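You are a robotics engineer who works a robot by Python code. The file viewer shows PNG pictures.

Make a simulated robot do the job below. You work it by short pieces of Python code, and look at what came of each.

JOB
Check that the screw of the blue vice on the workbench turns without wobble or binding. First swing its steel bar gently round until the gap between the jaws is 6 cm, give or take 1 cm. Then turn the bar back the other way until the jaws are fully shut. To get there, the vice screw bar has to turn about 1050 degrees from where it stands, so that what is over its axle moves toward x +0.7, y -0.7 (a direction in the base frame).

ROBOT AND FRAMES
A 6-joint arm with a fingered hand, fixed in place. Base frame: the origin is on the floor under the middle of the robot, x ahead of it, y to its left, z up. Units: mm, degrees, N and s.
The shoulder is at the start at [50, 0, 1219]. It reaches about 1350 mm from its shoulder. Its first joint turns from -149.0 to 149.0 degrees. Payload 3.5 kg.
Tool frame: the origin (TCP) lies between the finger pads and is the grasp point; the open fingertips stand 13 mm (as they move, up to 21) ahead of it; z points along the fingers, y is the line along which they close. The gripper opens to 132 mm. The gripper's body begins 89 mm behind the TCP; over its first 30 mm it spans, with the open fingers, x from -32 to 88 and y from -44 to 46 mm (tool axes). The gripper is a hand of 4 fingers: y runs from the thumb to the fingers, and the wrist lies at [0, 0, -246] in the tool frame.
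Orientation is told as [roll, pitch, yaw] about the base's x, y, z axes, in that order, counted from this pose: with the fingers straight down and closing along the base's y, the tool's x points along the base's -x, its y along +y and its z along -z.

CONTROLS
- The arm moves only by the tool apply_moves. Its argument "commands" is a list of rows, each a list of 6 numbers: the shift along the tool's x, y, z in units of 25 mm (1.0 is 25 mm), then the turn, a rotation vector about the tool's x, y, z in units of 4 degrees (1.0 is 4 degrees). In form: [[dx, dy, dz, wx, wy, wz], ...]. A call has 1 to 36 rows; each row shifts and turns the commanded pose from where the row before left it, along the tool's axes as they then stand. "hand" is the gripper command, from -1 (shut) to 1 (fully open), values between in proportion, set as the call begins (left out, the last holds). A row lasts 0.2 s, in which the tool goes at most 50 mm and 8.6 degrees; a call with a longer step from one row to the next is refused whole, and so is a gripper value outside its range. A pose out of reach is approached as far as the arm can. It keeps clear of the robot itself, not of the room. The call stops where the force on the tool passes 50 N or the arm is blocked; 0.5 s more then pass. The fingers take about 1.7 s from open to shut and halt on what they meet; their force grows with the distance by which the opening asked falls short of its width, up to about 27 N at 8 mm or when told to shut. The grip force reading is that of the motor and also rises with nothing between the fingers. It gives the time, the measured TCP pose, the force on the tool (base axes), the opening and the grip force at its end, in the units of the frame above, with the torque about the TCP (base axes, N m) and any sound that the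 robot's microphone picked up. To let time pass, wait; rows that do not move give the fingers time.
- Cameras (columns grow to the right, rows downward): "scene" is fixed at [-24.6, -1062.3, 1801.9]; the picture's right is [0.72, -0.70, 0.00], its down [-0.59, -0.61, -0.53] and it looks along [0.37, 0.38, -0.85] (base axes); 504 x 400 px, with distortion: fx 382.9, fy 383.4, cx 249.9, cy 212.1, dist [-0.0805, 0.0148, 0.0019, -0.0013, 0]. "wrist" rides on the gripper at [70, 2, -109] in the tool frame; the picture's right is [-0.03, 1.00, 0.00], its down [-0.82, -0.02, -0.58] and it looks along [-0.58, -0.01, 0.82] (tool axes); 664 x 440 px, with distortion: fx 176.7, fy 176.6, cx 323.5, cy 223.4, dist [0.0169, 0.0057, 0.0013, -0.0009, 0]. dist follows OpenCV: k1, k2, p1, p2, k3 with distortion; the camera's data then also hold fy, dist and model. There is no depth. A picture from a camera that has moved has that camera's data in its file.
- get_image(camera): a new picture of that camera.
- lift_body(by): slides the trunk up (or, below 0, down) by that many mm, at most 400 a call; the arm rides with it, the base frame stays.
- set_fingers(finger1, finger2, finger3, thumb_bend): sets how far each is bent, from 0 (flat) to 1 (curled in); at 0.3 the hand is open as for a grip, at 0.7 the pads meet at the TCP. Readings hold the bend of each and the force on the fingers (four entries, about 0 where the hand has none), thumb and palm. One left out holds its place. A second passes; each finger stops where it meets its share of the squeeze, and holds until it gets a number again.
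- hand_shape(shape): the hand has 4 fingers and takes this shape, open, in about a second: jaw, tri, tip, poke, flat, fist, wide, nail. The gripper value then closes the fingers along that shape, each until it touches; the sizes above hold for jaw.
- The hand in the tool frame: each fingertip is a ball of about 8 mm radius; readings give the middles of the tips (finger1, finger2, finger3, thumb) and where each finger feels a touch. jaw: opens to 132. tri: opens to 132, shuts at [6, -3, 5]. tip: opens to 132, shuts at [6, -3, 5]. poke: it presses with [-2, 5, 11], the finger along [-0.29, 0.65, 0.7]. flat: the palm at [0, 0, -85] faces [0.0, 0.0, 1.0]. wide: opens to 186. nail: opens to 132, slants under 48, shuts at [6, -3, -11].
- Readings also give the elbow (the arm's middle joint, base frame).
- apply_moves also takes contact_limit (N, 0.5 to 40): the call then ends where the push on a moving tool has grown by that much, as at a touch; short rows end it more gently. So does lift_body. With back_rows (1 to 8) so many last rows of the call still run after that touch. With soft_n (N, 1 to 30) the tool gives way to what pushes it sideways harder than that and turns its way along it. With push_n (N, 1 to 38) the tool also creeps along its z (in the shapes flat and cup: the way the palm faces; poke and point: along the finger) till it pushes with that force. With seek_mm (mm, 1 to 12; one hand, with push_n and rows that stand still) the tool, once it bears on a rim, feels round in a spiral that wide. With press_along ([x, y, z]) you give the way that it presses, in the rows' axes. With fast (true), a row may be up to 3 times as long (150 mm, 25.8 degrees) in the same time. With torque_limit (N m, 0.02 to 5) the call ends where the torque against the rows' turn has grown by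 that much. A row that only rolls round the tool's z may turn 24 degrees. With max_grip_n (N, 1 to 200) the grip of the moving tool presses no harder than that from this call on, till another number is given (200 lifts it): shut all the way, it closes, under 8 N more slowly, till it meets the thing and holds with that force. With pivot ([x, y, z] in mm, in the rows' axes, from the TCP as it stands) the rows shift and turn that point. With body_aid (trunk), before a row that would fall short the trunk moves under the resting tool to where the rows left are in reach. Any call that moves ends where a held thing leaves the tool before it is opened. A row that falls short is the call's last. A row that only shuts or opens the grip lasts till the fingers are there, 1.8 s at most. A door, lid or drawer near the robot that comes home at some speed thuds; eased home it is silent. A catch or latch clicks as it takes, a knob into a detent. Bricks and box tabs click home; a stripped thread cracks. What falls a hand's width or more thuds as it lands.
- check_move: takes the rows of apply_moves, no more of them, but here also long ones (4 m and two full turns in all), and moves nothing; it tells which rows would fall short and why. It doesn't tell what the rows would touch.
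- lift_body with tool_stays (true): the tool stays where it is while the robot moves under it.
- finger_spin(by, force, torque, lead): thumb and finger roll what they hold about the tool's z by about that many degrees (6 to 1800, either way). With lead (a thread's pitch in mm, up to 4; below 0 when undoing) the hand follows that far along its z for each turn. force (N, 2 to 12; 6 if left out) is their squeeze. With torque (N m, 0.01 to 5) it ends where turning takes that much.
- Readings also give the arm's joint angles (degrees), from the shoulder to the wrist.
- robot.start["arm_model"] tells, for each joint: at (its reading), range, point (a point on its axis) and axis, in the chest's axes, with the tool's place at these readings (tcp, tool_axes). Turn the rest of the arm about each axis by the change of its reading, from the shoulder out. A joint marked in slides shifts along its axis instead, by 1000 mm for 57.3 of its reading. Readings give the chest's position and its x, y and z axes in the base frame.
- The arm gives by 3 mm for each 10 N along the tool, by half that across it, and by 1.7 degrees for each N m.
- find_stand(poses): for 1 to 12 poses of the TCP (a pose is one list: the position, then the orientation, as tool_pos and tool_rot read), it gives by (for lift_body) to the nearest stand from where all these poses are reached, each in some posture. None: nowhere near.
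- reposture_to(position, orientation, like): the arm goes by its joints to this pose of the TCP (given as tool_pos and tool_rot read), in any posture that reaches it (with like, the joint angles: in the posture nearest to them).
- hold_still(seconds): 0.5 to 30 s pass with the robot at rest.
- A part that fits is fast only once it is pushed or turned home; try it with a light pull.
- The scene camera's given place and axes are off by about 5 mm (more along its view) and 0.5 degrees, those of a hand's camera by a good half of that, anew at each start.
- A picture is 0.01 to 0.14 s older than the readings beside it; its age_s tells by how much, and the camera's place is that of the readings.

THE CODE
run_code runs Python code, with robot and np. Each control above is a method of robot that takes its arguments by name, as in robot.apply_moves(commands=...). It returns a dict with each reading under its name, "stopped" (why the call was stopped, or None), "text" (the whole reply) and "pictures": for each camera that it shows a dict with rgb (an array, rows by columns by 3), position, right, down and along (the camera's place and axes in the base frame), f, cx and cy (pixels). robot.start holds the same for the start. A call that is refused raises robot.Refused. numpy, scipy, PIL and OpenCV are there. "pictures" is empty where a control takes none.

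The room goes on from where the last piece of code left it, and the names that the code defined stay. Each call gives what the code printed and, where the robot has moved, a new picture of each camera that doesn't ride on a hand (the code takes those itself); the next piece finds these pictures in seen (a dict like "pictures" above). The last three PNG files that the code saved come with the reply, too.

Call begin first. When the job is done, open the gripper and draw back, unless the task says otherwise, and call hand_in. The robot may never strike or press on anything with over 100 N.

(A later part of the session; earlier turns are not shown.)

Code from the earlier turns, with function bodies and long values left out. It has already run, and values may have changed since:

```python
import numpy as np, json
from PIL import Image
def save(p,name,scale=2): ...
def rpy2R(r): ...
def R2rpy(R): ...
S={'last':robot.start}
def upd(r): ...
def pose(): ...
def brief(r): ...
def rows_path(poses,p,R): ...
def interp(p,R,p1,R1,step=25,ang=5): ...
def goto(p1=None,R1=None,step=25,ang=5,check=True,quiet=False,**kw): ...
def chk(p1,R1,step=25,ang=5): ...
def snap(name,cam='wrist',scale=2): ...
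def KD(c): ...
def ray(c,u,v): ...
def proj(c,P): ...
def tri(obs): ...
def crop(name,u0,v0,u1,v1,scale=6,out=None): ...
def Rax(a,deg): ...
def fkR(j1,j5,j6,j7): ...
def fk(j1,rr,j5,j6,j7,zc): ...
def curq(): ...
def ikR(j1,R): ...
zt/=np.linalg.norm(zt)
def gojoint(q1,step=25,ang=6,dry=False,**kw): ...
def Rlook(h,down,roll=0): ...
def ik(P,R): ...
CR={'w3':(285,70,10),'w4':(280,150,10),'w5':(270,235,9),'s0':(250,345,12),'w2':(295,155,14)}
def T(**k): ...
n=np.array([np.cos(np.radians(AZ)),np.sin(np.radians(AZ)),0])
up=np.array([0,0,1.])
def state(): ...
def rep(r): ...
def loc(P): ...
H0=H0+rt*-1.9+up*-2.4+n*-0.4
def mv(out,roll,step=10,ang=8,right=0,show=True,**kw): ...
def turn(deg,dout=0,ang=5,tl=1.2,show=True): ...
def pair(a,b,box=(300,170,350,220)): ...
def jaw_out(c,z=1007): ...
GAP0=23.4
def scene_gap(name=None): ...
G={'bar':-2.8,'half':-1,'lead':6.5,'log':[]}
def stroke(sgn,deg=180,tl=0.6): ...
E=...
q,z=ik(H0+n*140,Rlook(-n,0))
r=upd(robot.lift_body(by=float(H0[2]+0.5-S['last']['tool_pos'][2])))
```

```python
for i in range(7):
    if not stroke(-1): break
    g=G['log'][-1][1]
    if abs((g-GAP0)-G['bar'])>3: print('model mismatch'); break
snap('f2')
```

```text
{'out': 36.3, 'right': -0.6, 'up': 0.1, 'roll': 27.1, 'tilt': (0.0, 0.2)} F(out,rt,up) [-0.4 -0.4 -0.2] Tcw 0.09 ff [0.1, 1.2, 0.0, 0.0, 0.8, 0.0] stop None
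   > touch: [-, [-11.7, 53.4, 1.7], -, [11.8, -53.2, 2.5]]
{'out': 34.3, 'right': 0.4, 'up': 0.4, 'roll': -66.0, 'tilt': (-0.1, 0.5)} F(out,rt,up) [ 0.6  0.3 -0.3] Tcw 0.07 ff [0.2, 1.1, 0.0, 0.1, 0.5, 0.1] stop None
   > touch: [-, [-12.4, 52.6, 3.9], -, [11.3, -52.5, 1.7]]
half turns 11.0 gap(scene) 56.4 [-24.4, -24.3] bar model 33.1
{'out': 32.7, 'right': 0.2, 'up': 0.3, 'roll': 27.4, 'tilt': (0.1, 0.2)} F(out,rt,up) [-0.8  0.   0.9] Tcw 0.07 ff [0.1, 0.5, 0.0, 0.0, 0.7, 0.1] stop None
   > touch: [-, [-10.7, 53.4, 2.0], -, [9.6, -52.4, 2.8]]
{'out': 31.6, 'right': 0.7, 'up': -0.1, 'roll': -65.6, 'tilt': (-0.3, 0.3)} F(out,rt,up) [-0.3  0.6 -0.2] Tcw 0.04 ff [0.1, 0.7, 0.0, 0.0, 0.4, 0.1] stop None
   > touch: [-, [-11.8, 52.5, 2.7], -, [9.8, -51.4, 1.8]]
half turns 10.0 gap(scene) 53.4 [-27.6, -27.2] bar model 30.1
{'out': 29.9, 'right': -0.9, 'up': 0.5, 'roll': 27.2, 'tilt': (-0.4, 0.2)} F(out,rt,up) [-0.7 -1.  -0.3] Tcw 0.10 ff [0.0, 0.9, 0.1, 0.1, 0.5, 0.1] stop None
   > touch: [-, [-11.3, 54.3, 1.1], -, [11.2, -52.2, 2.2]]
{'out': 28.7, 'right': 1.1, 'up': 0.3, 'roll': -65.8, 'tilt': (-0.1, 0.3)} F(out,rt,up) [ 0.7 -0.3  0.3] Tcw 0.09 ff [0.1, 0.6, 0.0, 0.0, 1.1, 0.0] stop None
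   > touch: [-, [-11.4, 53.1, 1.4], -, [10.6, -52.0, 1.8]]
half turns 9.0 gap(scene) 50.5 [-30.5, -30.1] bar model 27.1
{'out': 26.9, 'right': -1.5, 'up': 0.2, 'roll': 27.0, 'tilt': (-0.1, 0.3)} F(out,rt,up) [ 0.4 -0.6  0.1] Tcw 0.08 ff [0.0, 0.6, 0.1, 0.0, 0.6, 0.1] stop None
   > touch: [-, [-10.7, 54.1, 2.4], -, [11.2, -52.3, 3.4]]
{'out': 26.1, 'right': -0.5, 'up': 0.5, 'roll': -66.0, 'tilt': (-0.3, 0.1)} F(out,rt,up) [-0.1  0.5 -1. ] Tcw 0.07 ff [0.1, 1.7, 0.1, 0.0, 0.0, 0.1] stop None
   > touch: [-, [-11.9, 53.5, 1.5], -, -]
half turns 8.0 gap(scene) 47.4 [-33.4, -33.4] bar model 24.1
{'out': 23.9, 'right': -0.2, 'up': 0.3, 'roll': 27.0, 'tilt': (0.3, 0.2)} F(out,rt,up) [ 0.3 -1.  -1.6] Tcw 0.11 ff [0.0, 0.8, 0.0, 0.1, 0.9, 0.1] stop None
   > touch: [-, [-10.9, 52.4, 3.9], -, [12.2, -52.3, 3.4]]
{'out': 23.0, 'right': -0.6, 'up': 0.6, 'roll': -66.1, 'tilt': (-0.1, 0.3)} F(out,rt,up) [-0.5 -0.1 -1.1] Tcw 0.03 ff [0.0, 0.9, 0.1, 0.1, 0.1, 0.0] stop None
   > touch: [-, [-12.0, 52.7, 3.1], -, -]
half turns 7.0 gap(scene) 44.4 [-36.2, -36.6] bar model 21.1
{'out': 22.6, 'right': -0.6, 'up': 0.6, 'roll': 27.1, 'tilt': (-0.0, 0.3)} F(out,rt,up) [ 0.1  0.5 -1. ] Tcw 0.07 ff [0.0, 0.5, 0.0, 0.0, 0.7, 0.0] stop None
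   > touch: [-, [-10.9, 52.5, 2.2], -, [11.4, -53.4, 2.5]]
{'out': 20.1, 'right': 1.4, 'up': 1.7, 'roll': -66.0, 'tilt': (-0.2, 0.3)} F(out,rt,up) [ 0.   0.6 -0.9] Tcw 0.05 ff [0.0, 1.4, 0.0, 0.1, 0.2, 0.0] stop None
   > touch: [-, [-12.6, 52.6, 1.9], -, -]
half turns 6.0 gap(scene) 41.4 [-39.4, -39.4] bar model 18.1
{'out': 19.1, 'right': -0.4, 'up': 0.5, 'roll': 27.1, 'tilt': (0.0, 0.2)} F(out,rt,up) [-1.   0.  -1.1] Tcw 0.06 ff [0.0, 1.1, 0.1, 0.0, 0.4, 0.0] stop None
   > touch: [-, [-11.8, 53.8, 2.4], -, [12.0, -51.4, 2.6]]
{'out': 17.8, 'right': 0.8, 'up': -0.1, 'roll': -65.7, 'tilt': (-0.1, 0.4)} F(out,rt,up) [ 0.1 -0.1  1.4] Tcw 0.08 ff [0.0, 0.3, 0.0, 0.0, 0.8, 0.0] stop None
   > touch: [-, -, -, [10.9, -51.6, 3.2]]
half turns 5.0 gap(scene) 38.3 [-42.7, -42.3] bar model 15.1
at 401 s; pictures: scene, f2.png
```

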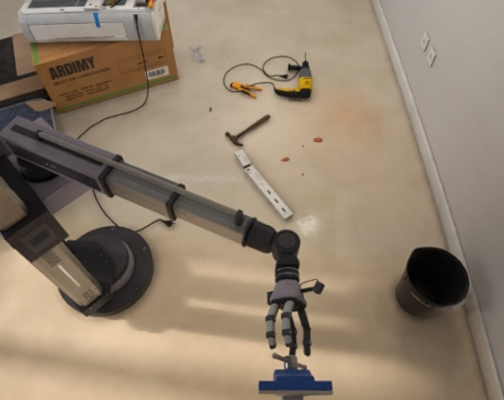

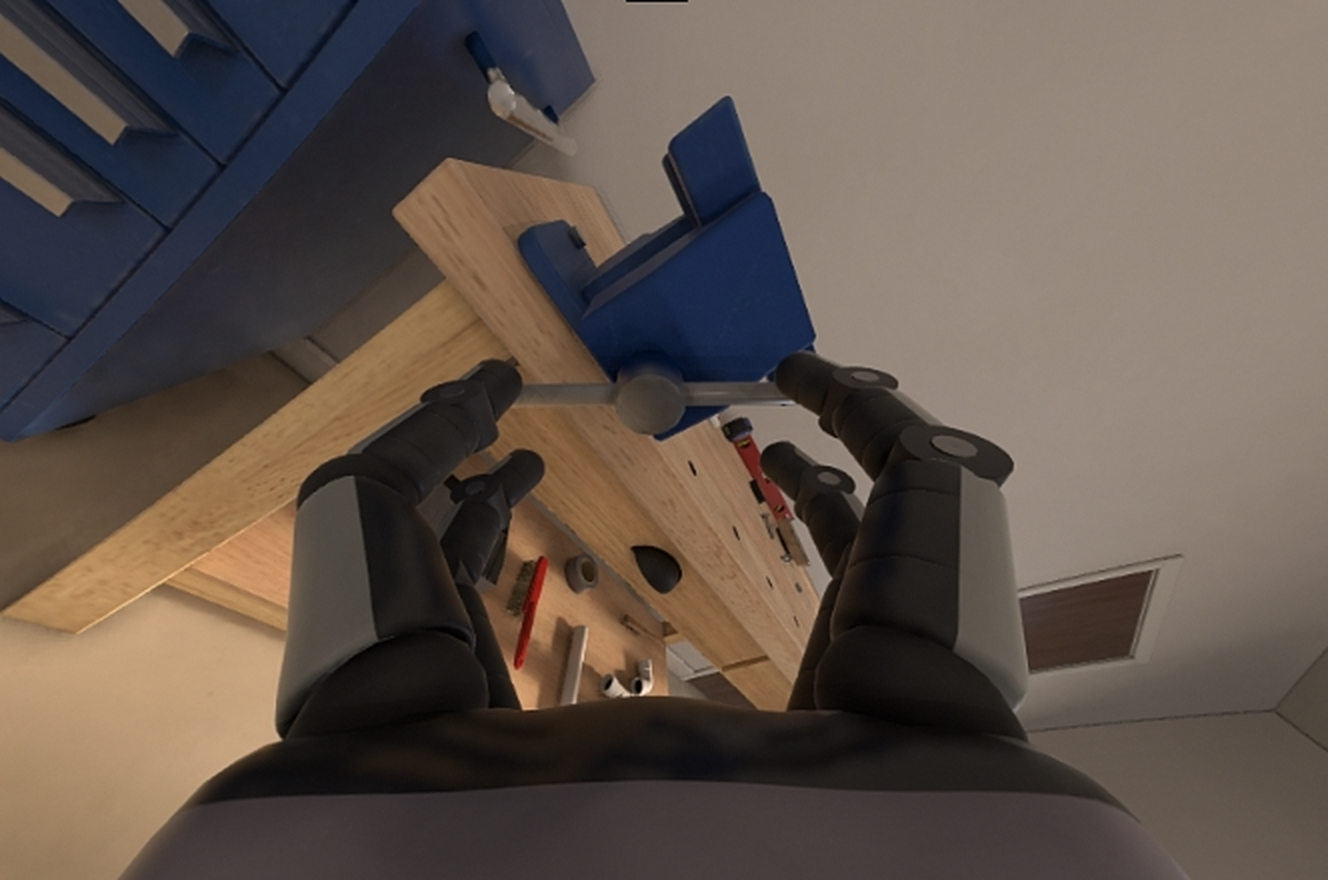

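```python
_sg=scene_gap
def scene_gap(name=None):
    try: return _sg(name)
    except Exception as e: return float('nan'),None
for i in range(10):
    if not stroke(-1): break
    g=G['log'][-1][1]
    if abs((g-GAP0)-G['bar'])>3: print('model mismatch'); break
snap('f3')
```

```text
{'out': 15.0, 'right': -1.0, 'up': -0.5, 'roll': 27.2, 'tilt': (-0.0, 0.3)} F(out,rt,up) [ 0.1 -0.  -0.4] Tcw 0.09 ff [0.1, 1.2, 0.1, 0.0, 0.8, 0.0] stop None
   > touch: [-, [-11.6, 53.5, 1.4], -, [10.6, -51.1, 3.0]]
{'out': 14.5, 'right': -0.6, 'up': 0.7, 'roll': -65.9, 'tilt': (-0.1, 0.1)} F(out,rt,up) [ 0.1 -0.   0.1] Tcw 0.06 ff [0.0, 0.6, 0.0, 0.0, 0.7, 0.0] stop None
   > touch: [-, [-11.4, 53.3, 1.1], -, [10.9, -52.0, 1.9]]
half turns 4.0 gap(scene) 35.3 [-45.6, -45.3] bar model 12.1
{'out': 14.0, 'right': -0.3, 'up': 0.6, 'roll': 27.0, 'tilt': (0.2, 0.0)} F(out,rt,up) [ 0.1 -0.9 -0.3] Tcw 0.11 ff [0.0, 1.4, 0.0, 0.0, 0.6, 0.0] stop None
   > touch: [-, [-11.6, 52.7, 3.9], -, [10.9, -51.7, 3.0]]
{'out': 11.7, 'right': 0.3, 'up': 1.2, 'roll': -65.7, 'tilt': (-0.0, 0.2)} F(out,rt,up) [-0.4  0.5 -0.6] Tcw 0.07 ff [0.0, 1.1, 0.0, 0.0, 0.6, 0.0] stop None
   > touch: [-, [-11.5, 53.2, 2.5], -, [11.2, -51.9, 3.5]]
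half turns 3.0 gap(scene) 32.4 [-48.4, -48.4] bar model 9.1
{'out': 8.0, 'right': -1.6, 'up': 1.3, 'roll': 27.1, 'tilt': (0.1, 0.1)} F(out,rt,up) [ 0.1 -0.7 -0.8] Tcw 0.06 ff [0.1, 0.9, 0.1, 0.1, 0.2, 0.0] stop None
   > touch: [-, [-10.5, 53.7, 1.7], -, -]
{'out': 7.0, 'right': 0.4, 'up': 1.1, 'roll': -66.1, 'tilt': (0.3, 0.1)} F(out,rt,up) [ 0.4  0.8 -1.1] Tcw 0.11 ff [0.0, 1.5, 0.1, 0.0, 0.3, 0.0] stop None
   > touch: [-, [-12.4, 53.5, 1.3], -, -]
half turns 2.0 gap(scene) 29.5 [-51.4, -51.3] bar model 6.1
{'out': 6.4, 'right': -1.2, 'up': 0.1, 'roll': 26.9, 'tilt': (0.0, 0.0)} F(out,rt,up) [-0.8  0.3  0. ] Tcw 0.10 ff [0.0, 1.0, 0.0, 0.1, 0.7, 0.0] stop None
   > touch: [-, [-9.4, 54.2, 0.7], -, [11.2, -51.6, 2.0]]
{'out': 3.5, 'right': -1.4, 'up': 0.7, 'roll': -65.9, 'tilt': (0.0, -0.0)} F(out,rt,up) [ 0.4  1.6 -1.3] Tcw 0.05 ff [0.0, 1.4, 0.0, 0.0, 0.1, 0.0] stop None
   > touch: [-, [-11.8, 54.4, 0.5], -, -]
half turns 1.0 gap(scene) 26.5 [-54.3, -54.3] bar model 3.1
{'out': 2.4, 'right': 0.1, 'up': 0.8, 'roll': 27.0, 'tilt': (0.2, 0.4)} F(out,rt,up) [-0.7  0.1 -1.1] Tcw 0.05 ff [0.0, 1.5, 0.0, 0.1, 0.4, 0.1] stop None
   > touch: [-, [-12.2, 52.9, 2.4], -, [11.1, -51.6, 2.5]]
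{'out': 0.3, 'right': 1.1, 'up': 1.0, 'roll': -66.1, 'tilt': (-0.1, 0.5)} F(out,rt,up) [ 0.1  0.4 -1.2] Tcw 0.08 ff [0.0, 0.8, 0.0, 0.0, 0.7, 0.1] stop None
   > touch: [-, [-11.0, 53.9, 1.9], -, [10.7, -51.7, 0.4]]
half turns 0.0 gap(scene) 23.4 [-57.5, -57.3] bar model 0.1
{'out': -1.2, 'right': 1.2, 'up': 0.4, 'roll': 27.0, 'tilt': (-0.2, 0.4)} F(out,rt,up) [-0.4 -0.4 -1.2] Tcw 0.10 ff [0.0, 1.0, 0.0, 0.1, 0.5, 0.0] stop None
   > touch: [-, [-12.2, 53.4, 0.9], -, [11.2, -53.1, 1.7]]
{'out': -0.7, 'right': 0.3, 'up': 0.7, 'roll': -65.9, 'tilt': (-0.4, 0.5)} F(out,rt,up) [-0.9 -0.8 -0.6] Tcw 0.09 ff [0.1, 1.5, 0.1, 0.0, 0.6, 0.1] stop None
   > touch: [-, [-11.6, 54.3, 1.0], -, [10.9, -52.0, 0.5]]
half turns -1.0 gap(scene) 20.3 [-60.4, -60.6] bar model -2.9
{'out': -3.0, 'right': -0.8, 'up': 0.3, 'roll': 26.7, 'tilt': (-0.1, 0.5)} F(out,rt,up) [0.9 0.4 0.3] Tcw 0.09 ff [0.0, 1.1, 0.1, 0.0, 0.5, 0.0] stop None
   > touch: [-, [-12.4, 54.0, 0.5], -, [10.8, -51.4, 1.9]]
{'out': -5.8, 'right': 0.8, 'up': 0.8, 'roll': -66.0, 'tilt': (-0.0, 0.4)} F(out,rt,up) [ 0.2  1.1 -1.8] Tcw 0.06 ff [0.0, 1.2, 0.0, 0.1, 0.1, 0.1] stop None
   > touch: [-, [-11.9, 54.0, 0.5], -, -]
half turns -2.0 gap(scene) 17.4 [-63.3, -63.5] bar model -5.9
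{'out': -5.0, 'right': 1.5, 'up': 0.1, 'roll': 27.0, 'tilt': (0.2, 0.4)} F(out,rt,up) [-0.6 -1.8 -0.7] Tcw 0.07 ff [0.0, 1.4, 0.0, 0.0, 0.0, 0.1] stop None
   > touch: [-, [-12.3, 52.9, 3.6], -, -]
{'out': -8.2, 'right': 1.1, 'up': 0.8, 'roll': -66.0, 'tilt': (0.3, 0.5)} F(out,rt,up) [ 0.8  0.5 -1.2] Tcw 0.08 ff [0.0, 0.3, 0.0, 0.1, 0.8, 0.0] stop None
   > touch: [-, [-10.6, 53.4, 3.3], -, [11.9, -52.6, 3.0]]
half turns -3.0 gap(scene) 14.4 [-66.5, -66.3] bar model -8.9
{'out': -7.5, 'right': -0.8, 'up': -0.2, 'roll': 27.0, 'tilt': (0.2, 0.4)} F(out,rt,up) [-1.1 -0.1 -0.3] Tcw 0.08 ff [0.1, 1.3, 0.0, 0.0, 0.5, 0.0] stop None
   > touch: [-, [-12.5, 52.7, 1.1], -, [11.3, -52.6, 2.5]]
{'out': -10.2, 'right': -0.2, 'up': 1.6, 'roll': -65.8, 'tilt': (0.0, 0.5)} F(out,rt,up) [ 0.7  1.  -0.5] Tcw 0.09 ff [0.0, 0.9, 0.1, 0.1, 0.4, 0.1] stop None
   > touch: [-, [-12.0, 53.8, 2.0], -, [11.1, -52.9, 2.4]]
half turns -4.0 gap(scene) 11.3 [-69.7, -69.3] bar model -11.9
{'out': -11.3, 'right': 0.4, 'up': 0.5, 'roll': 27.1, 'tilt': (0.2, 0.4)} F(out,rt,up) [ 1.1 -0.9 -0.1] Tcw 0.10 ff [0.1, 1.3, 0.1, 0.0, 0.3, 0.1] stop None
   > touch: [-, [-12.2, 52.8, 1.9], -, [11.5, -52.0, 3.0]]
{'out': -12.8, 'right': 0.2, 'up': 2.4, 'roll': -65.6, 'tilt': (-0.1, 0.5)} F(out,rt,up) [ 0.   1.3 -0.3] Tcw 0.06 ff [0.1, 0.9, 0.0, 0.0, 0.1, 0.1] stop None
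   > touch: [-, [-12.0, 53.9, 2.5], -, -]
half turns -5.0 gap(scene) 8.3 [-72.6, -72.4] bar model -14.9
at 563 s; pictures: scene, f3.png
```

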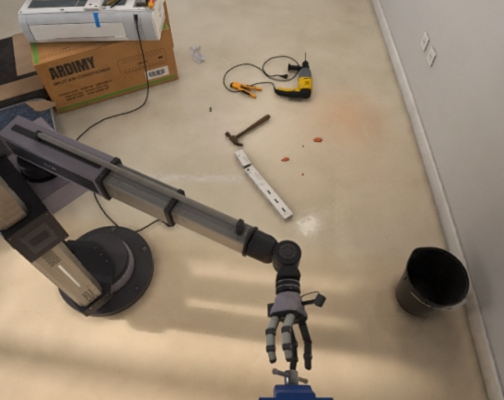

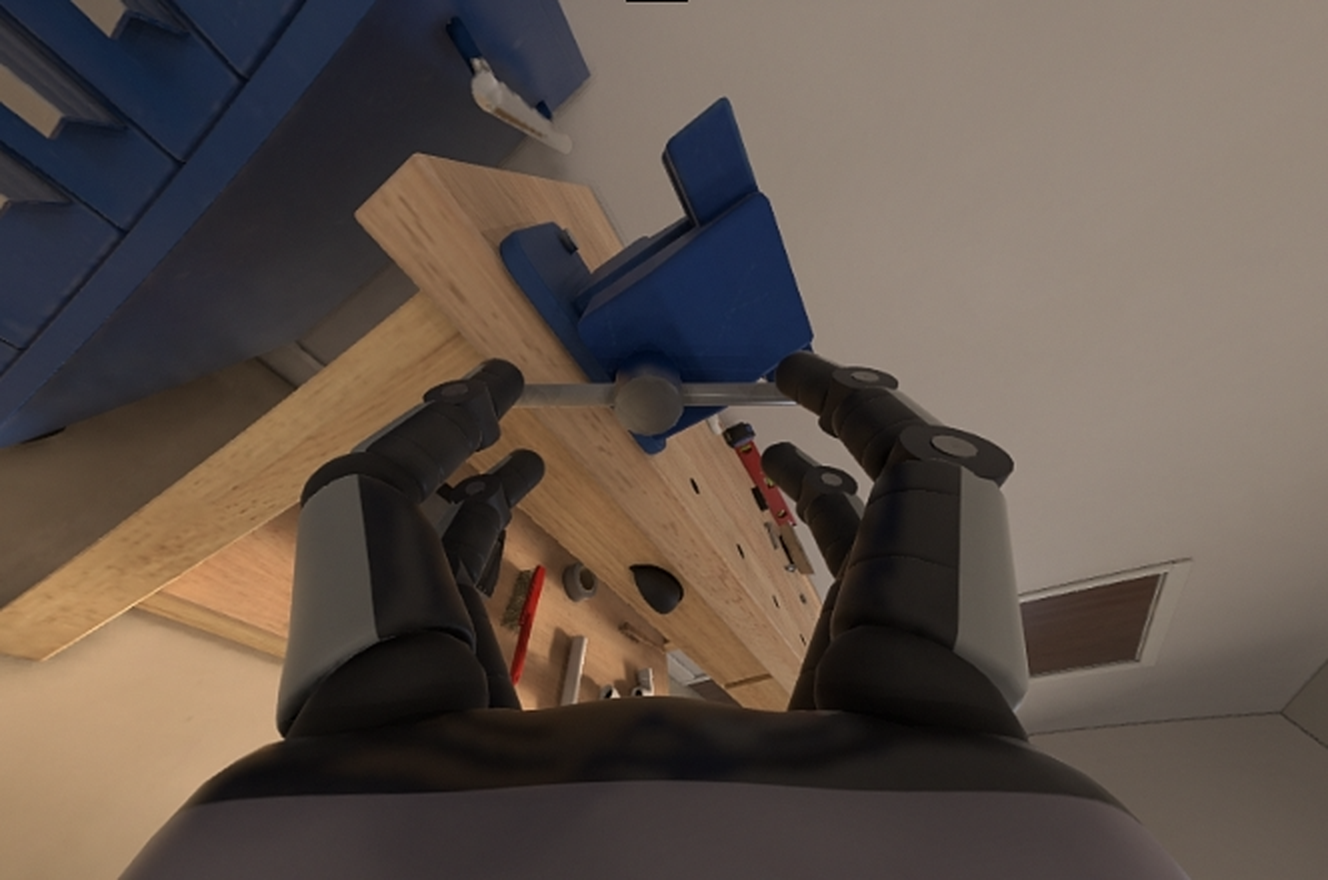

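```python
def slow_stroke():
    b=G['bar']
    r=mv(b+33,120,show=False)
    if r['stopped'] or 'out of reach' in r['text']: rep(r); return False
    r=mv(b+2,120,step=5,contact_limit=4,show=False)
    if r['stopped'] or 'out of reach' in r['text']: print('insert');rep(r); return False
    for k in range(4):
        r=turn(-186/4,-3/4,ang=3,tl=0.3)
        if r['stopped'] or 'out of reach' in r['text'] or abs(np.array(r['torque'])@n)>0.3: return False
    turn(5.5,0,show=False); G['bar']-=3; G['half']-=1
    mv(G['bar']+33,state()['roll'],show=False); print('half turns',G['half'],'gap model',GAP0+G['bar'])
    return True
for i in range(3):
    if not slow_stroke(): break
snap('f4')
```

```text
{'out': -12.9, 'right': -0.9, 'up': 1.0, 'roll': 73.5, 'tilt': (0.2, 0.4)} F(out,rt,up) [-0.5 -0.2 -0.7] Tcw 0.11 ff [0.0, 0.8, 0.0, 0.0, 1.1, 0.0] stop None
   > touch: [-, [-11.2, 52.8, 2.5], -, [12.3, -51.6, 3.0]]
{'out': -13.2, 'right': -1.3, 'up': 0.7, 'roll': 26.7, 'tilt': (-0.1, 0.5)} F(out,rt,up) [ 0.3 -0.7 -1.2] Tcw 0.08 ff [0.0, 1.5, 0.0, 0.0, 0.4, 0.0] stop None
   > touch: [-, [-12.6, 53.1, 3.5], -, [11.8, -52.6, 4.3]]
{'out': -13.4, 'right': -0.8, 'up': 0.8, 'roll': -19.6, 'tilt': (0.0, 0.4)} F(out,rt,up) [-0.7  0.7 -1.1] Tcw 0.06 ff [0.0, 1.6, 0.1, 0.0, 0.0, 0.1] stop None
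   > touch: [-, [-11.6, 52.1, 3.4], -, -]
{'out': -13.5, 'right': -0.7, 'up': 1.4, 'roll': -66.1, 'tilt': (0.2, 0.5)} F(out,rt,up) [-0.2  0.8 -1.6] Tcw 0.09 ff [0.0, 1.4, 0.0, 0.0, 0.1, 0.0] stop None
   > touch: [-, [-11.2, 51.3, 4.9], -, -]
half turns -6.0 gap model 5.487499999999997
{'out': -16.3, 'right': -0.3, 'up': 1.3, 'roll': 74.0, 'tilt': (-0.2, 0.4)} F(out,rt,up) [-0.9  1.5  0.1] Tcw 0.11 ff [0.1, 0.3, 0.0, 0.1, 1.7, 0.0] stop None
   > touch: [-, [-10.2, 53.2, 2.1], -, [11.9, -52.0, 3.2]]
{'out': -16.1, 'right': -0.9, 'up': 1.4, 'roll': 27.2, 'tilt': (-0.1, 0.5)} F(out,rt,up) [ 0.8 -0.   0. ] Tcw 0.11 ff [0.0, 1.1, 0.0, 0.0, 0.7, 0.1] stop None
   > touch: [-, [-12.5, 52.9, 2.5], -, [12.6, -52.0, 3.9]]
{'out': -17.1, 'right': -1.6, 'up': 0.1, 'roll': -7.9, 'tilt': (-0.1, 0.4)} F(out,rt,up) [-0.8 -0.3 -3.5] Tcw 0.41 ff [0.0, 5.8, 0.0, 0.0, 2.4, 0.1] stop stopped in row 14: the torque grew by the amount asked; the commanded pose is now the measured one
   > touch: [-, [-13.4, 51.9, 3.4], -, [11.1, -51.9, 4.2]]
   > stopped in row 14: the torque grew by the amount asked; the commanded pose is now the measured one
at 604 s; pictures: scene, f4.png
```

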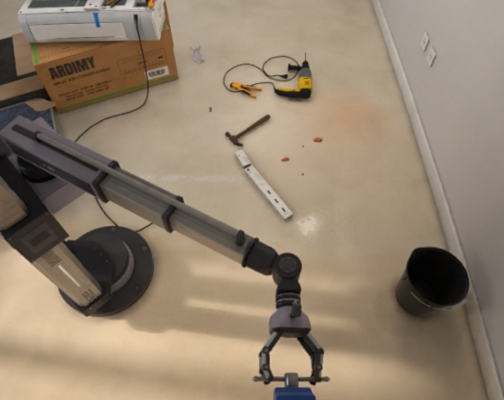

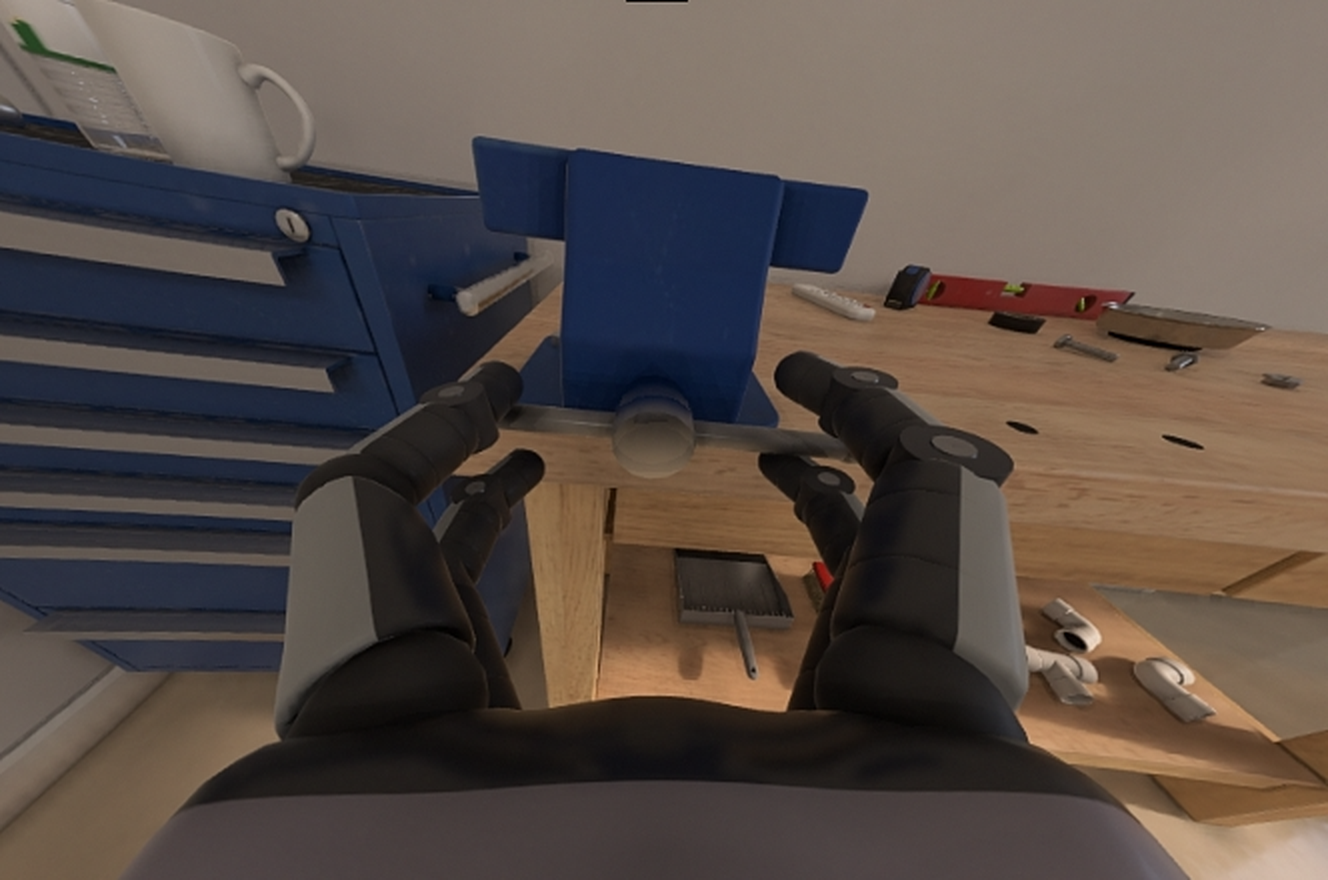

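```python
turn(7.5,0,ang=2); print(S['last']['text'])
mv(20,state()['roll'],step=6); mv(130,0)
r=upd(robot.lift_body(by=float(1300-S['last']['chest position'][2]))); rep(r)
q,z=ik([60,-1100,1150],Rlook(zt,38)); gojoint(q); snap('g5')
crop('g5',265,235,395,345,9); CR['g5']=(265,235,9)
```

```text
{'out': -17.0, 'right': -1.9, 'up': 0.3, 'roll': -1.3, 'tilt': (-0.0, 0.4)} F(out,rt,up) [ 0.8  0.5 -0.4] Tcw 0.04 ff [0.0, 0.0, 0.1, 0.0, 0.0, 0.0] stop None
time_s: 605.5
tool_pos: [132.5, -1030.0, 926.5]
tool_rot: [107.4, 88.6, 152.6]
contact_force: [0.2, 0.9, -0.4]
torque: [-0.04, -0.01, -0.01]
grip_width: 85.4
finger_force: 0.0
shape: jaw
bend: [0.44, 0.44, 0.44, 0.44]
finger forces: [0.0, 0.0, 0.1, 0.0, 0.0, 0.0]
fingertips: [[18.8, 50.6, 4.6], [-17.8, 50.4, 5.2], [-18.1, -51.8, 4.6], [19.2, -50.6, 4.6]]
joint angles: [73.3, 0.0, 11.8, 11.8, 89.5, 61.4, -1.1]
elbow: [275.9, -757.1, 923.2]
joints allow a turn about the tool's z of: [170.0, -170.0]
trunk travel left (down, up): [-590.0, 380.0]
chest position: [-0.6, 0.3, 926.1]
chest axes: [[1.0, 0.0, 0.0], [0.0, 1.0, 0.0], [0.0, 0.0, 1.0]]
{'out': 20.5, 'right': 1.3, 'up': 0.7, 'roll': -1.5, 'tilt': (-0.2, 0.3)} F(out,rt,up) [ 0.3 -0.8  0.7] Tcw -0.01 ff [0.0, 0.1, 0.1, 0.0, 0.0, 0.0] stop None
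{'out': 131.8, 'right': 1.4, 'up': 0.5, 'roll': 0.2, 'tilt': (-0.2, 0.3)} F(out,rt,up) [-0.6 -0.3  0. ] Tcw -0.02 ff [0.1, 0.1, 0.0, 0.1, 0.0, 0.1] stop None
{'out': 130.2, 'right': 0.8, 'up': 374.1, 'roll': 0.2, 'tilt': (-0.2, 0.6)} F(out,rt,up) [0.5 0.1 0.2] Tcw 0.00 ff [0.0, 0.0, 0.0, 0.1, 0.0, 0.1] stop None
{'stopped': None, 'time_s': 618.2, 'tool_pos': [60.2, -1099.0, 1145.1], 'tool_rot': [-0.3, 51.5, 43.3], 'contact_force': [0.6, -0.3, -0.4], 'torque': [-0.02, -0.01, -0.01], 'grip_width': 85.4, 'joint angles': [81.2, 0.0, 14.3, 14.3, 134.1, 63.4, -23.2], 'chest position': [0.2, 0.2, 1299.6]}
   > joints allow a turn about the tool's z of: [190.0, -140.0]
at 618 s; pictures: scene, g5.png, g5_c.png
```

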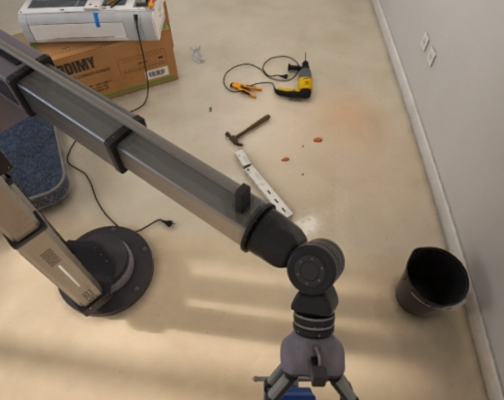

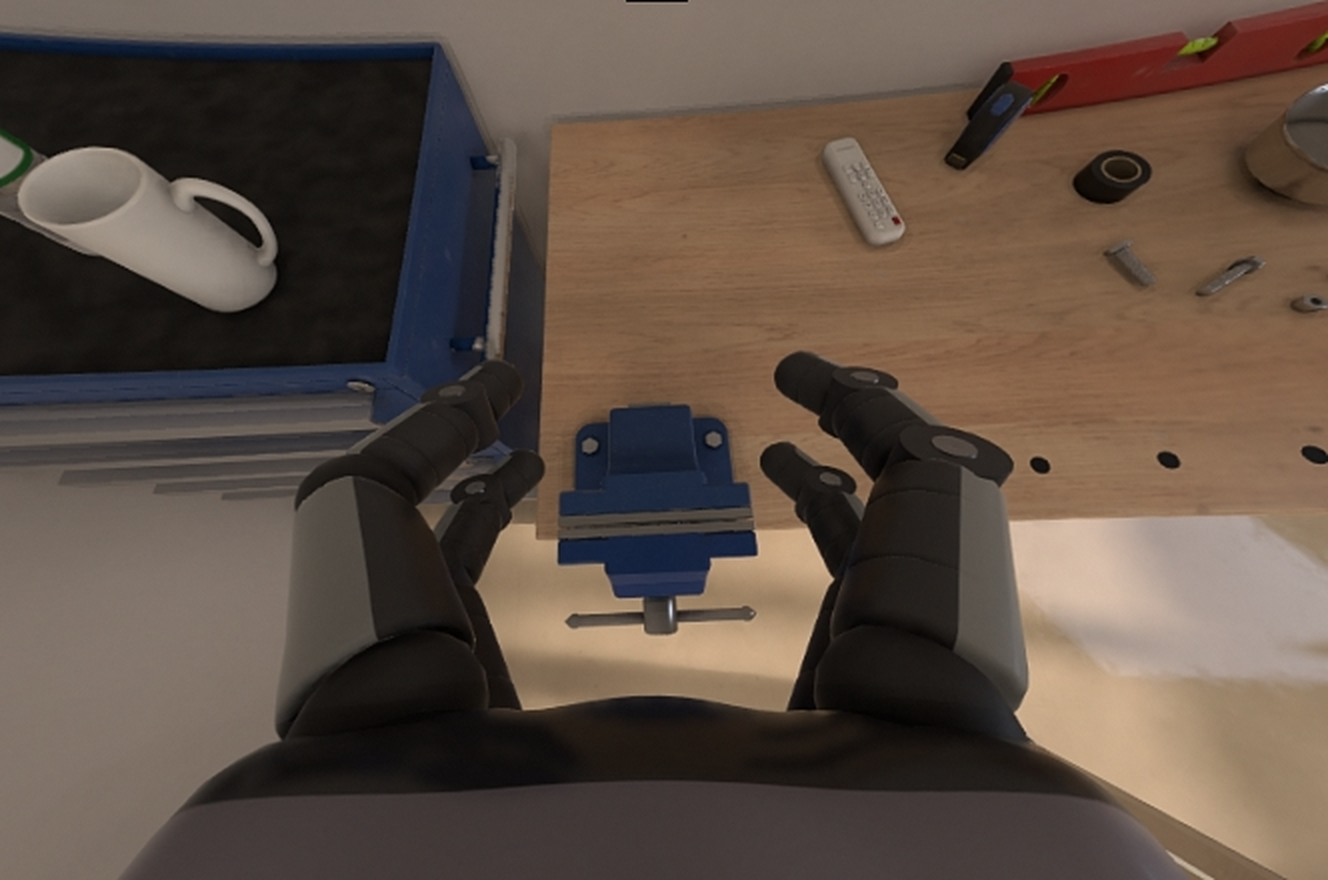

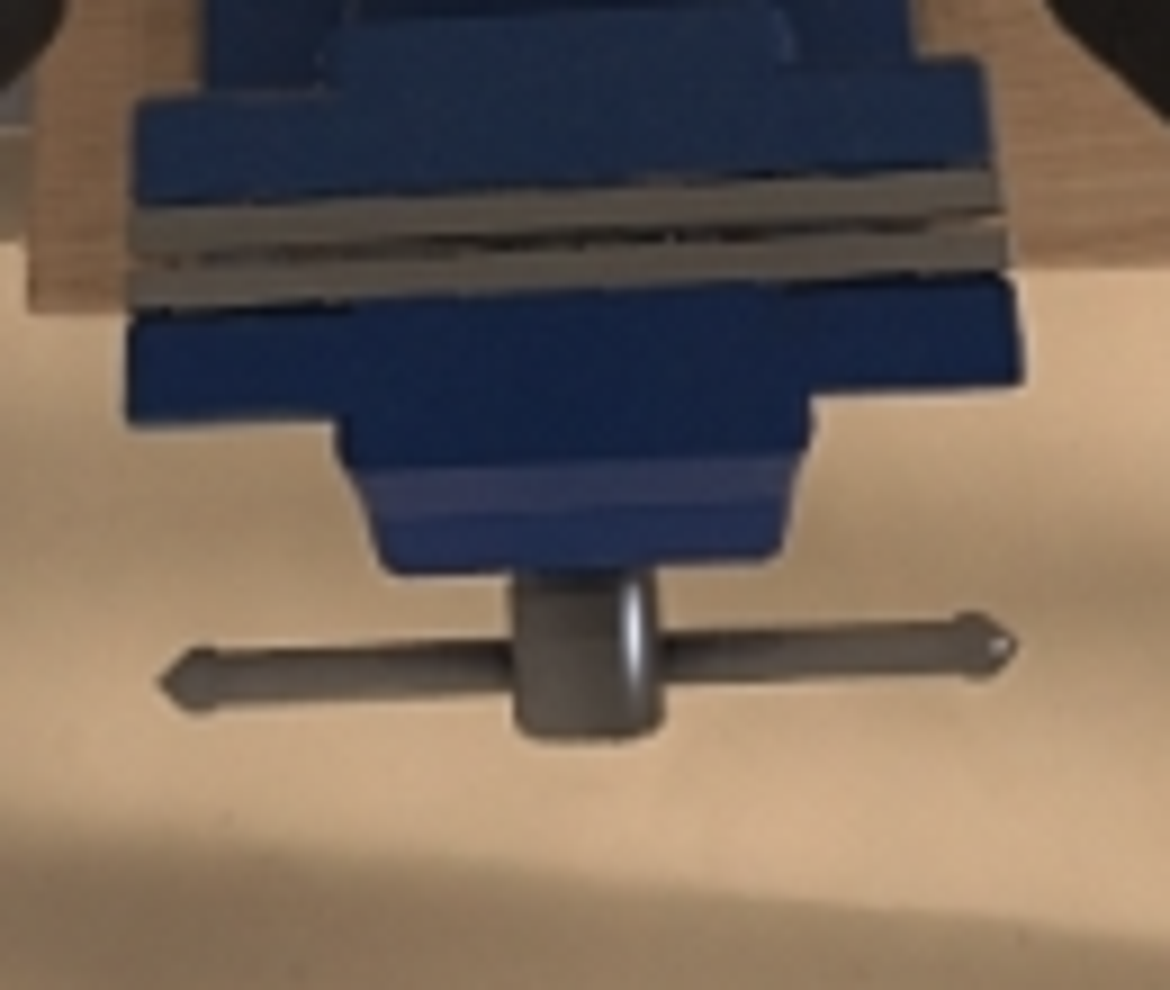

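```python
Pt=H0+n*-154; Pt[2]=1176
q,z=ik(Pt,Rlook(-n,30)); print(q,z); gojoint(q)
r=upd(robot.lift_body(by=-95,contact_limit=5)); brief(r)
c=snap('g6'); print(loc(c['position']))
uv=proj(c,H0+n*-95+up*82)[0]; print(uv)
crop('g6',int(uv[0])-85,int(uv[1])-40,int(uv[0])+85,int(uv[1])+40,8)
im=np.array(Image.open('g6_c.png')).astype(float); Image.fromarray(np.clip(im*1.8,0,255).astype(np.uint8)).save('g6_c.png')
```

```text
[np.float64(82.11193918362383), np.float64(983.7907254496528), np.float64(126.0), np.float64(58.3), np.float64(-20.9)] 1299.2
{'stopped': None, 'time_s': 619.0, 'tool_pos': [35.9, -1124.8, 1174.7], 'tool_rot': [0.3, 59.9, 45.5], 'contact_force': [0.2, -0.1, 0.6], 'torque': [-0.04, 0.02, -0.03], 'grip_width': 85.4, 'joint angles': [82.0, 0.0, 14.4, 14.4, 126.0, 58.6, -21.0], 'chest position': [0.2, 0.1, 1299.6]}
   > joints allow a turn about the tool's z of: [190.0, -150.0]
{'stopped': None, 'time_s': 625.5, 'tool_pos': [36.3, -1125.8, 1080.8], 'tool_rot': [0.4, 59.9, 45.4], 'contact_force': [0.8, 0.6, -0.2], 'torque': [-0.02, 0.01, 0.02], 'grip_width': 85.4, 'joint angles': [82.0, 0.0, 14.4, 14.4, 125.9, 58.6, -20.9], 'chest position': [0.1, -0.8, 1205.6]}
[-91.2   3.3 270. ]
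[323.7 300.7]
at 625 s; pictures: scene, g6.png, g6_c.png
```

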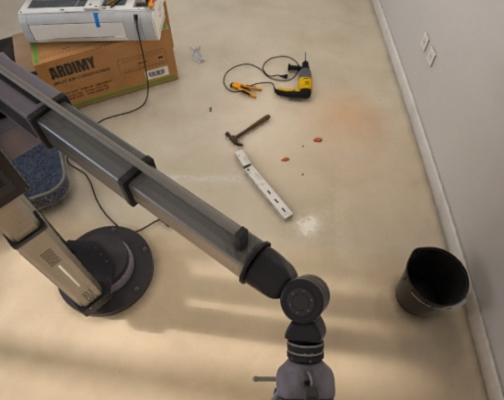

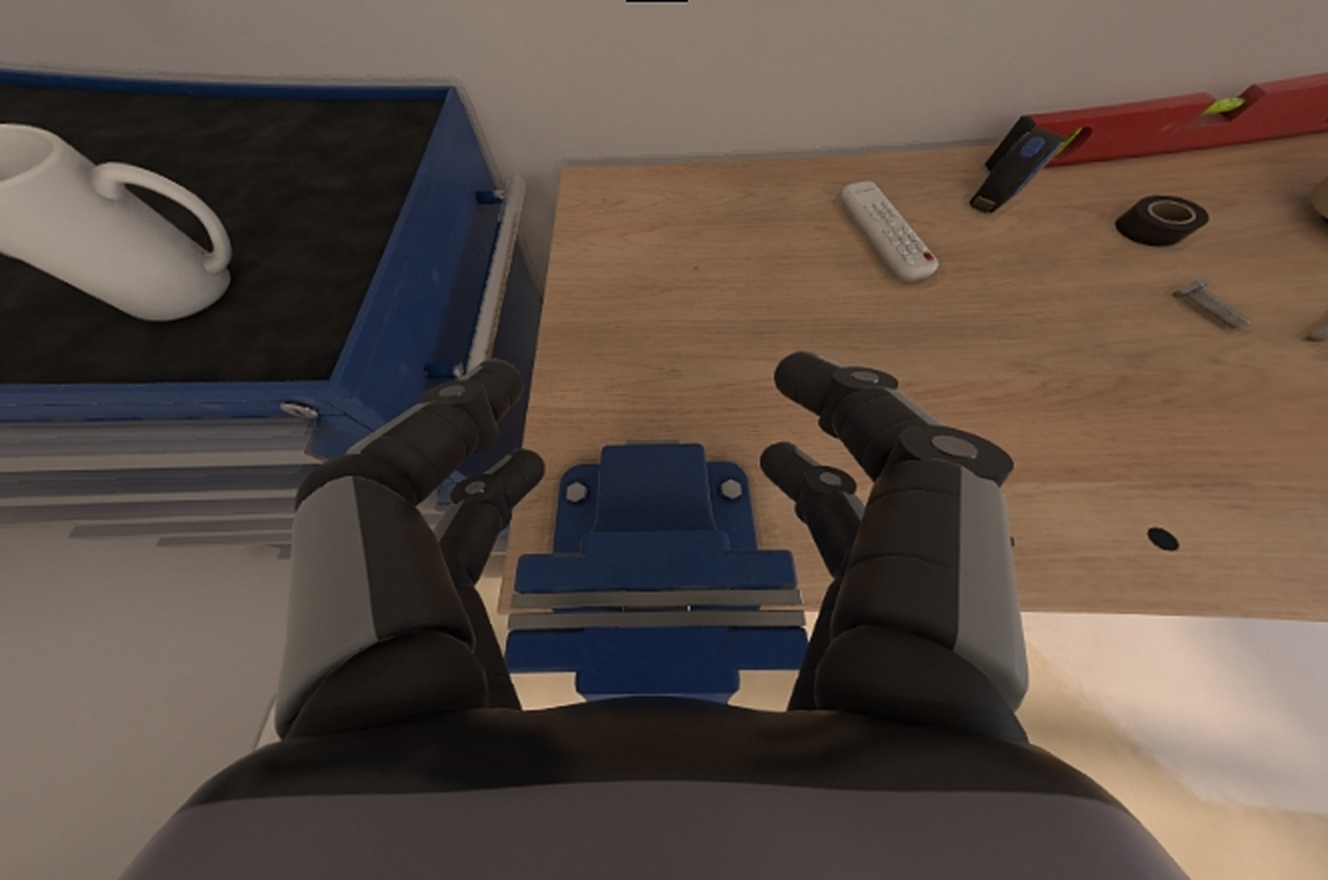

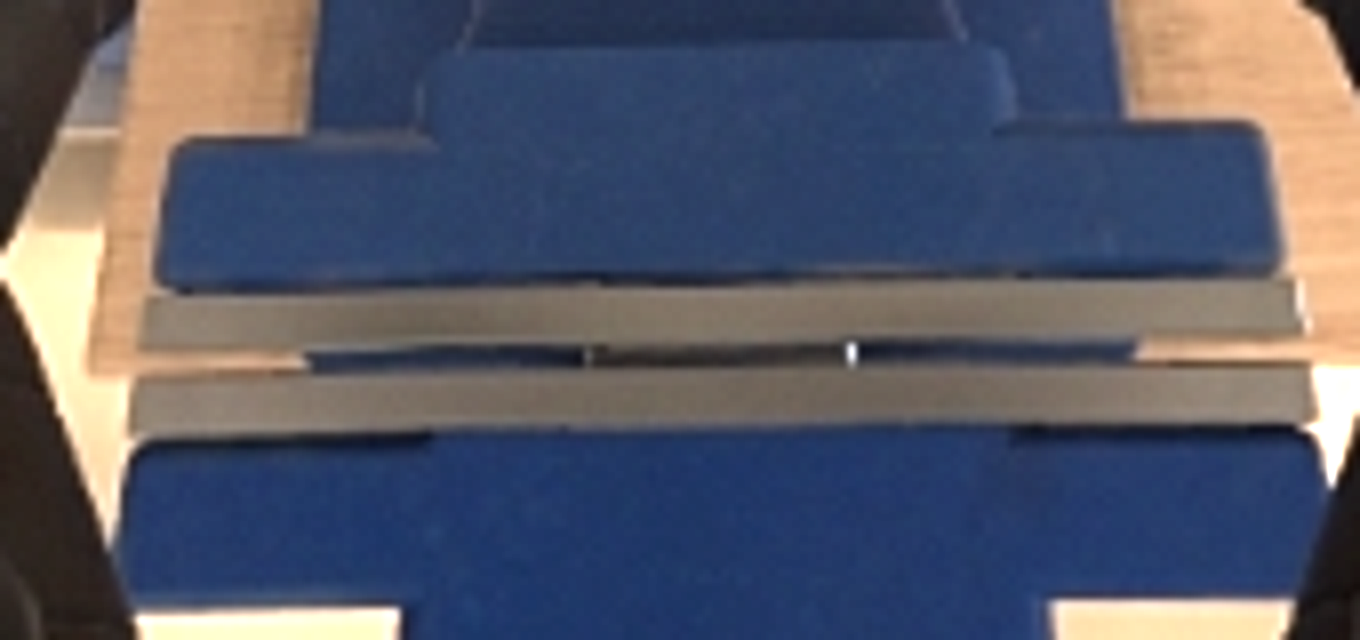

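```python
r=upd(robot.lift_body(by=95))
q,z=ik(H0+n*130,Rlook(-n,0)); gojoint(q)
r=upd(robot.lift_body(by=-200))
r=upd(robot.lift_body(by=float(H0[2]+0.5-S['last']['tool_pos'][2]))); rep(r)
G['bar']=-20
mv(50,0); mv(14,0); snap('h0')
r=mv(G['bar']+2,0,step=5,contact_limit=4)
def bar_angle(c,out):
    pass
if not r['stopped']:
    for k in range(9):
        r=turn(-2 if k<3 else -1.2,0,ang=0.7,tl=0.5,show=False)
        t=-np.array(r['torque'])@n; print(state()['roll'],round(t,2),r['finger forces'],r['stopped'])
        if t>0.7 or r['stopped']: break
    snap('h1')
    turn(-1-state()['roll'],0,ang=1.5); mv(14,0,step=6); snap('h2')
```

```text
{'stopped': None, 'time_s': 630.4, 'tool_pos': [233.0, -922.5, 1298.6], 'tool_rot': [1.1, 89.7, 46.4], 'contact_force': [0.2, -0.3, 0.1], 'torque': [0.02, 0.04, -0.04], 'grip_width': 85.4, 'joint angles': [64.5, 0.0, 10.0, 10.0, 90.3, 70.1, -0.1], 'chest position': [-0.7, -0.9, 1299.8]}
   > joints allow a turn about the tool's z of: [170.0, -170.0]
{'out': 129.8, 'right': 3.0, 'up': -0.8, 'roll': -0.0, 'tilt': (-0.1, 0.0)} F(out,rt,up) [ 0.7 -0.3 -1. ] Tcw 0.01 ff [0.0, 0.1, 0.1, 0.0, 0.1, 0.0] stop None
{'out': 49.0, 'right': -1.4, 'up': -0.5, 'roll': -0.0, 'tilt': (-0.3, -0.2)} F(out,rt,up) [-0.1 -0.5  0.2] Tcw -0.03 ff [0.0, 0.1, 0.0, 0.0, 0.1, 0.0] stop None
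{'out': 14.6, 'right': 0.4, 'up': -1.5, 'roll': -0.0, 'tilt': (-0.2, -0.1)} F(out,rt,up) [ 0.6 -1.1  0.8] Tcw 0.03 ff [0.0, 0.0, 0.0, 0.1, 0.1, 0.0] stop None
{'out': -17.8, 'right': 1.3, 'up': -2.2, 'roll': -0.0, 'tilt': (0.4, -0.2)} F(out,rt,up) [-0.6  0.4  0.1] Tcw -0.02 ff [0.1, 0.0, 0.0, 0.0, 0.0, 0.0] stop None
-1.7 -0.01 [0.1, 0.0, 0.0, 0.0, 0.0, 0.2] None
-3.7 -0.01 [0.1, 0.0, 0.0, 0.0, 0.1, 0.0] None
-6.2 0.03 [0.1, 0.0, 0.1, 0.0, 0.4, 0.0] None
-7.1 0.16 [0.0, 0.5, 0.0, 0.1, 2.7, 0.0] None
-7.7 0.23 [0.1, 1.7, 0.1, 0.0, 3.4, 0.2] None
-8.6 0.6 [0.0, 4.5, 0.0, 0.0, 6.9, 0.0] None
-9.0 1.07 [0.0, 9.6, 0.0, 0.0, 10.6, 0.1] None
{'out': -18.3, 'right': 0.3, 'up': -1.7, 'roll': -2.8, 'tilt': (0.5, 0.0)} F(out,rt,up) [ 0.7 -0.3 -0.1] Tcw -0.02 ff [0.0, 0.0, 0.0, 0.0, 0.0, 0.1] stop None
{'out': 13.8, 'right': 0.6, 'up': -0.9, 'roll': -0.1, 'tilt': (-0.0, 0.0)} F(out,rt,up) [ 0.6 -0.4 -0.4] Tcw -0.01 ff [0.0, 0.0, 0.2, 0.0, 0.0, 0.1] stop None
at 649 s; pictures: scene, h0.png, h1.png, h2.png
```

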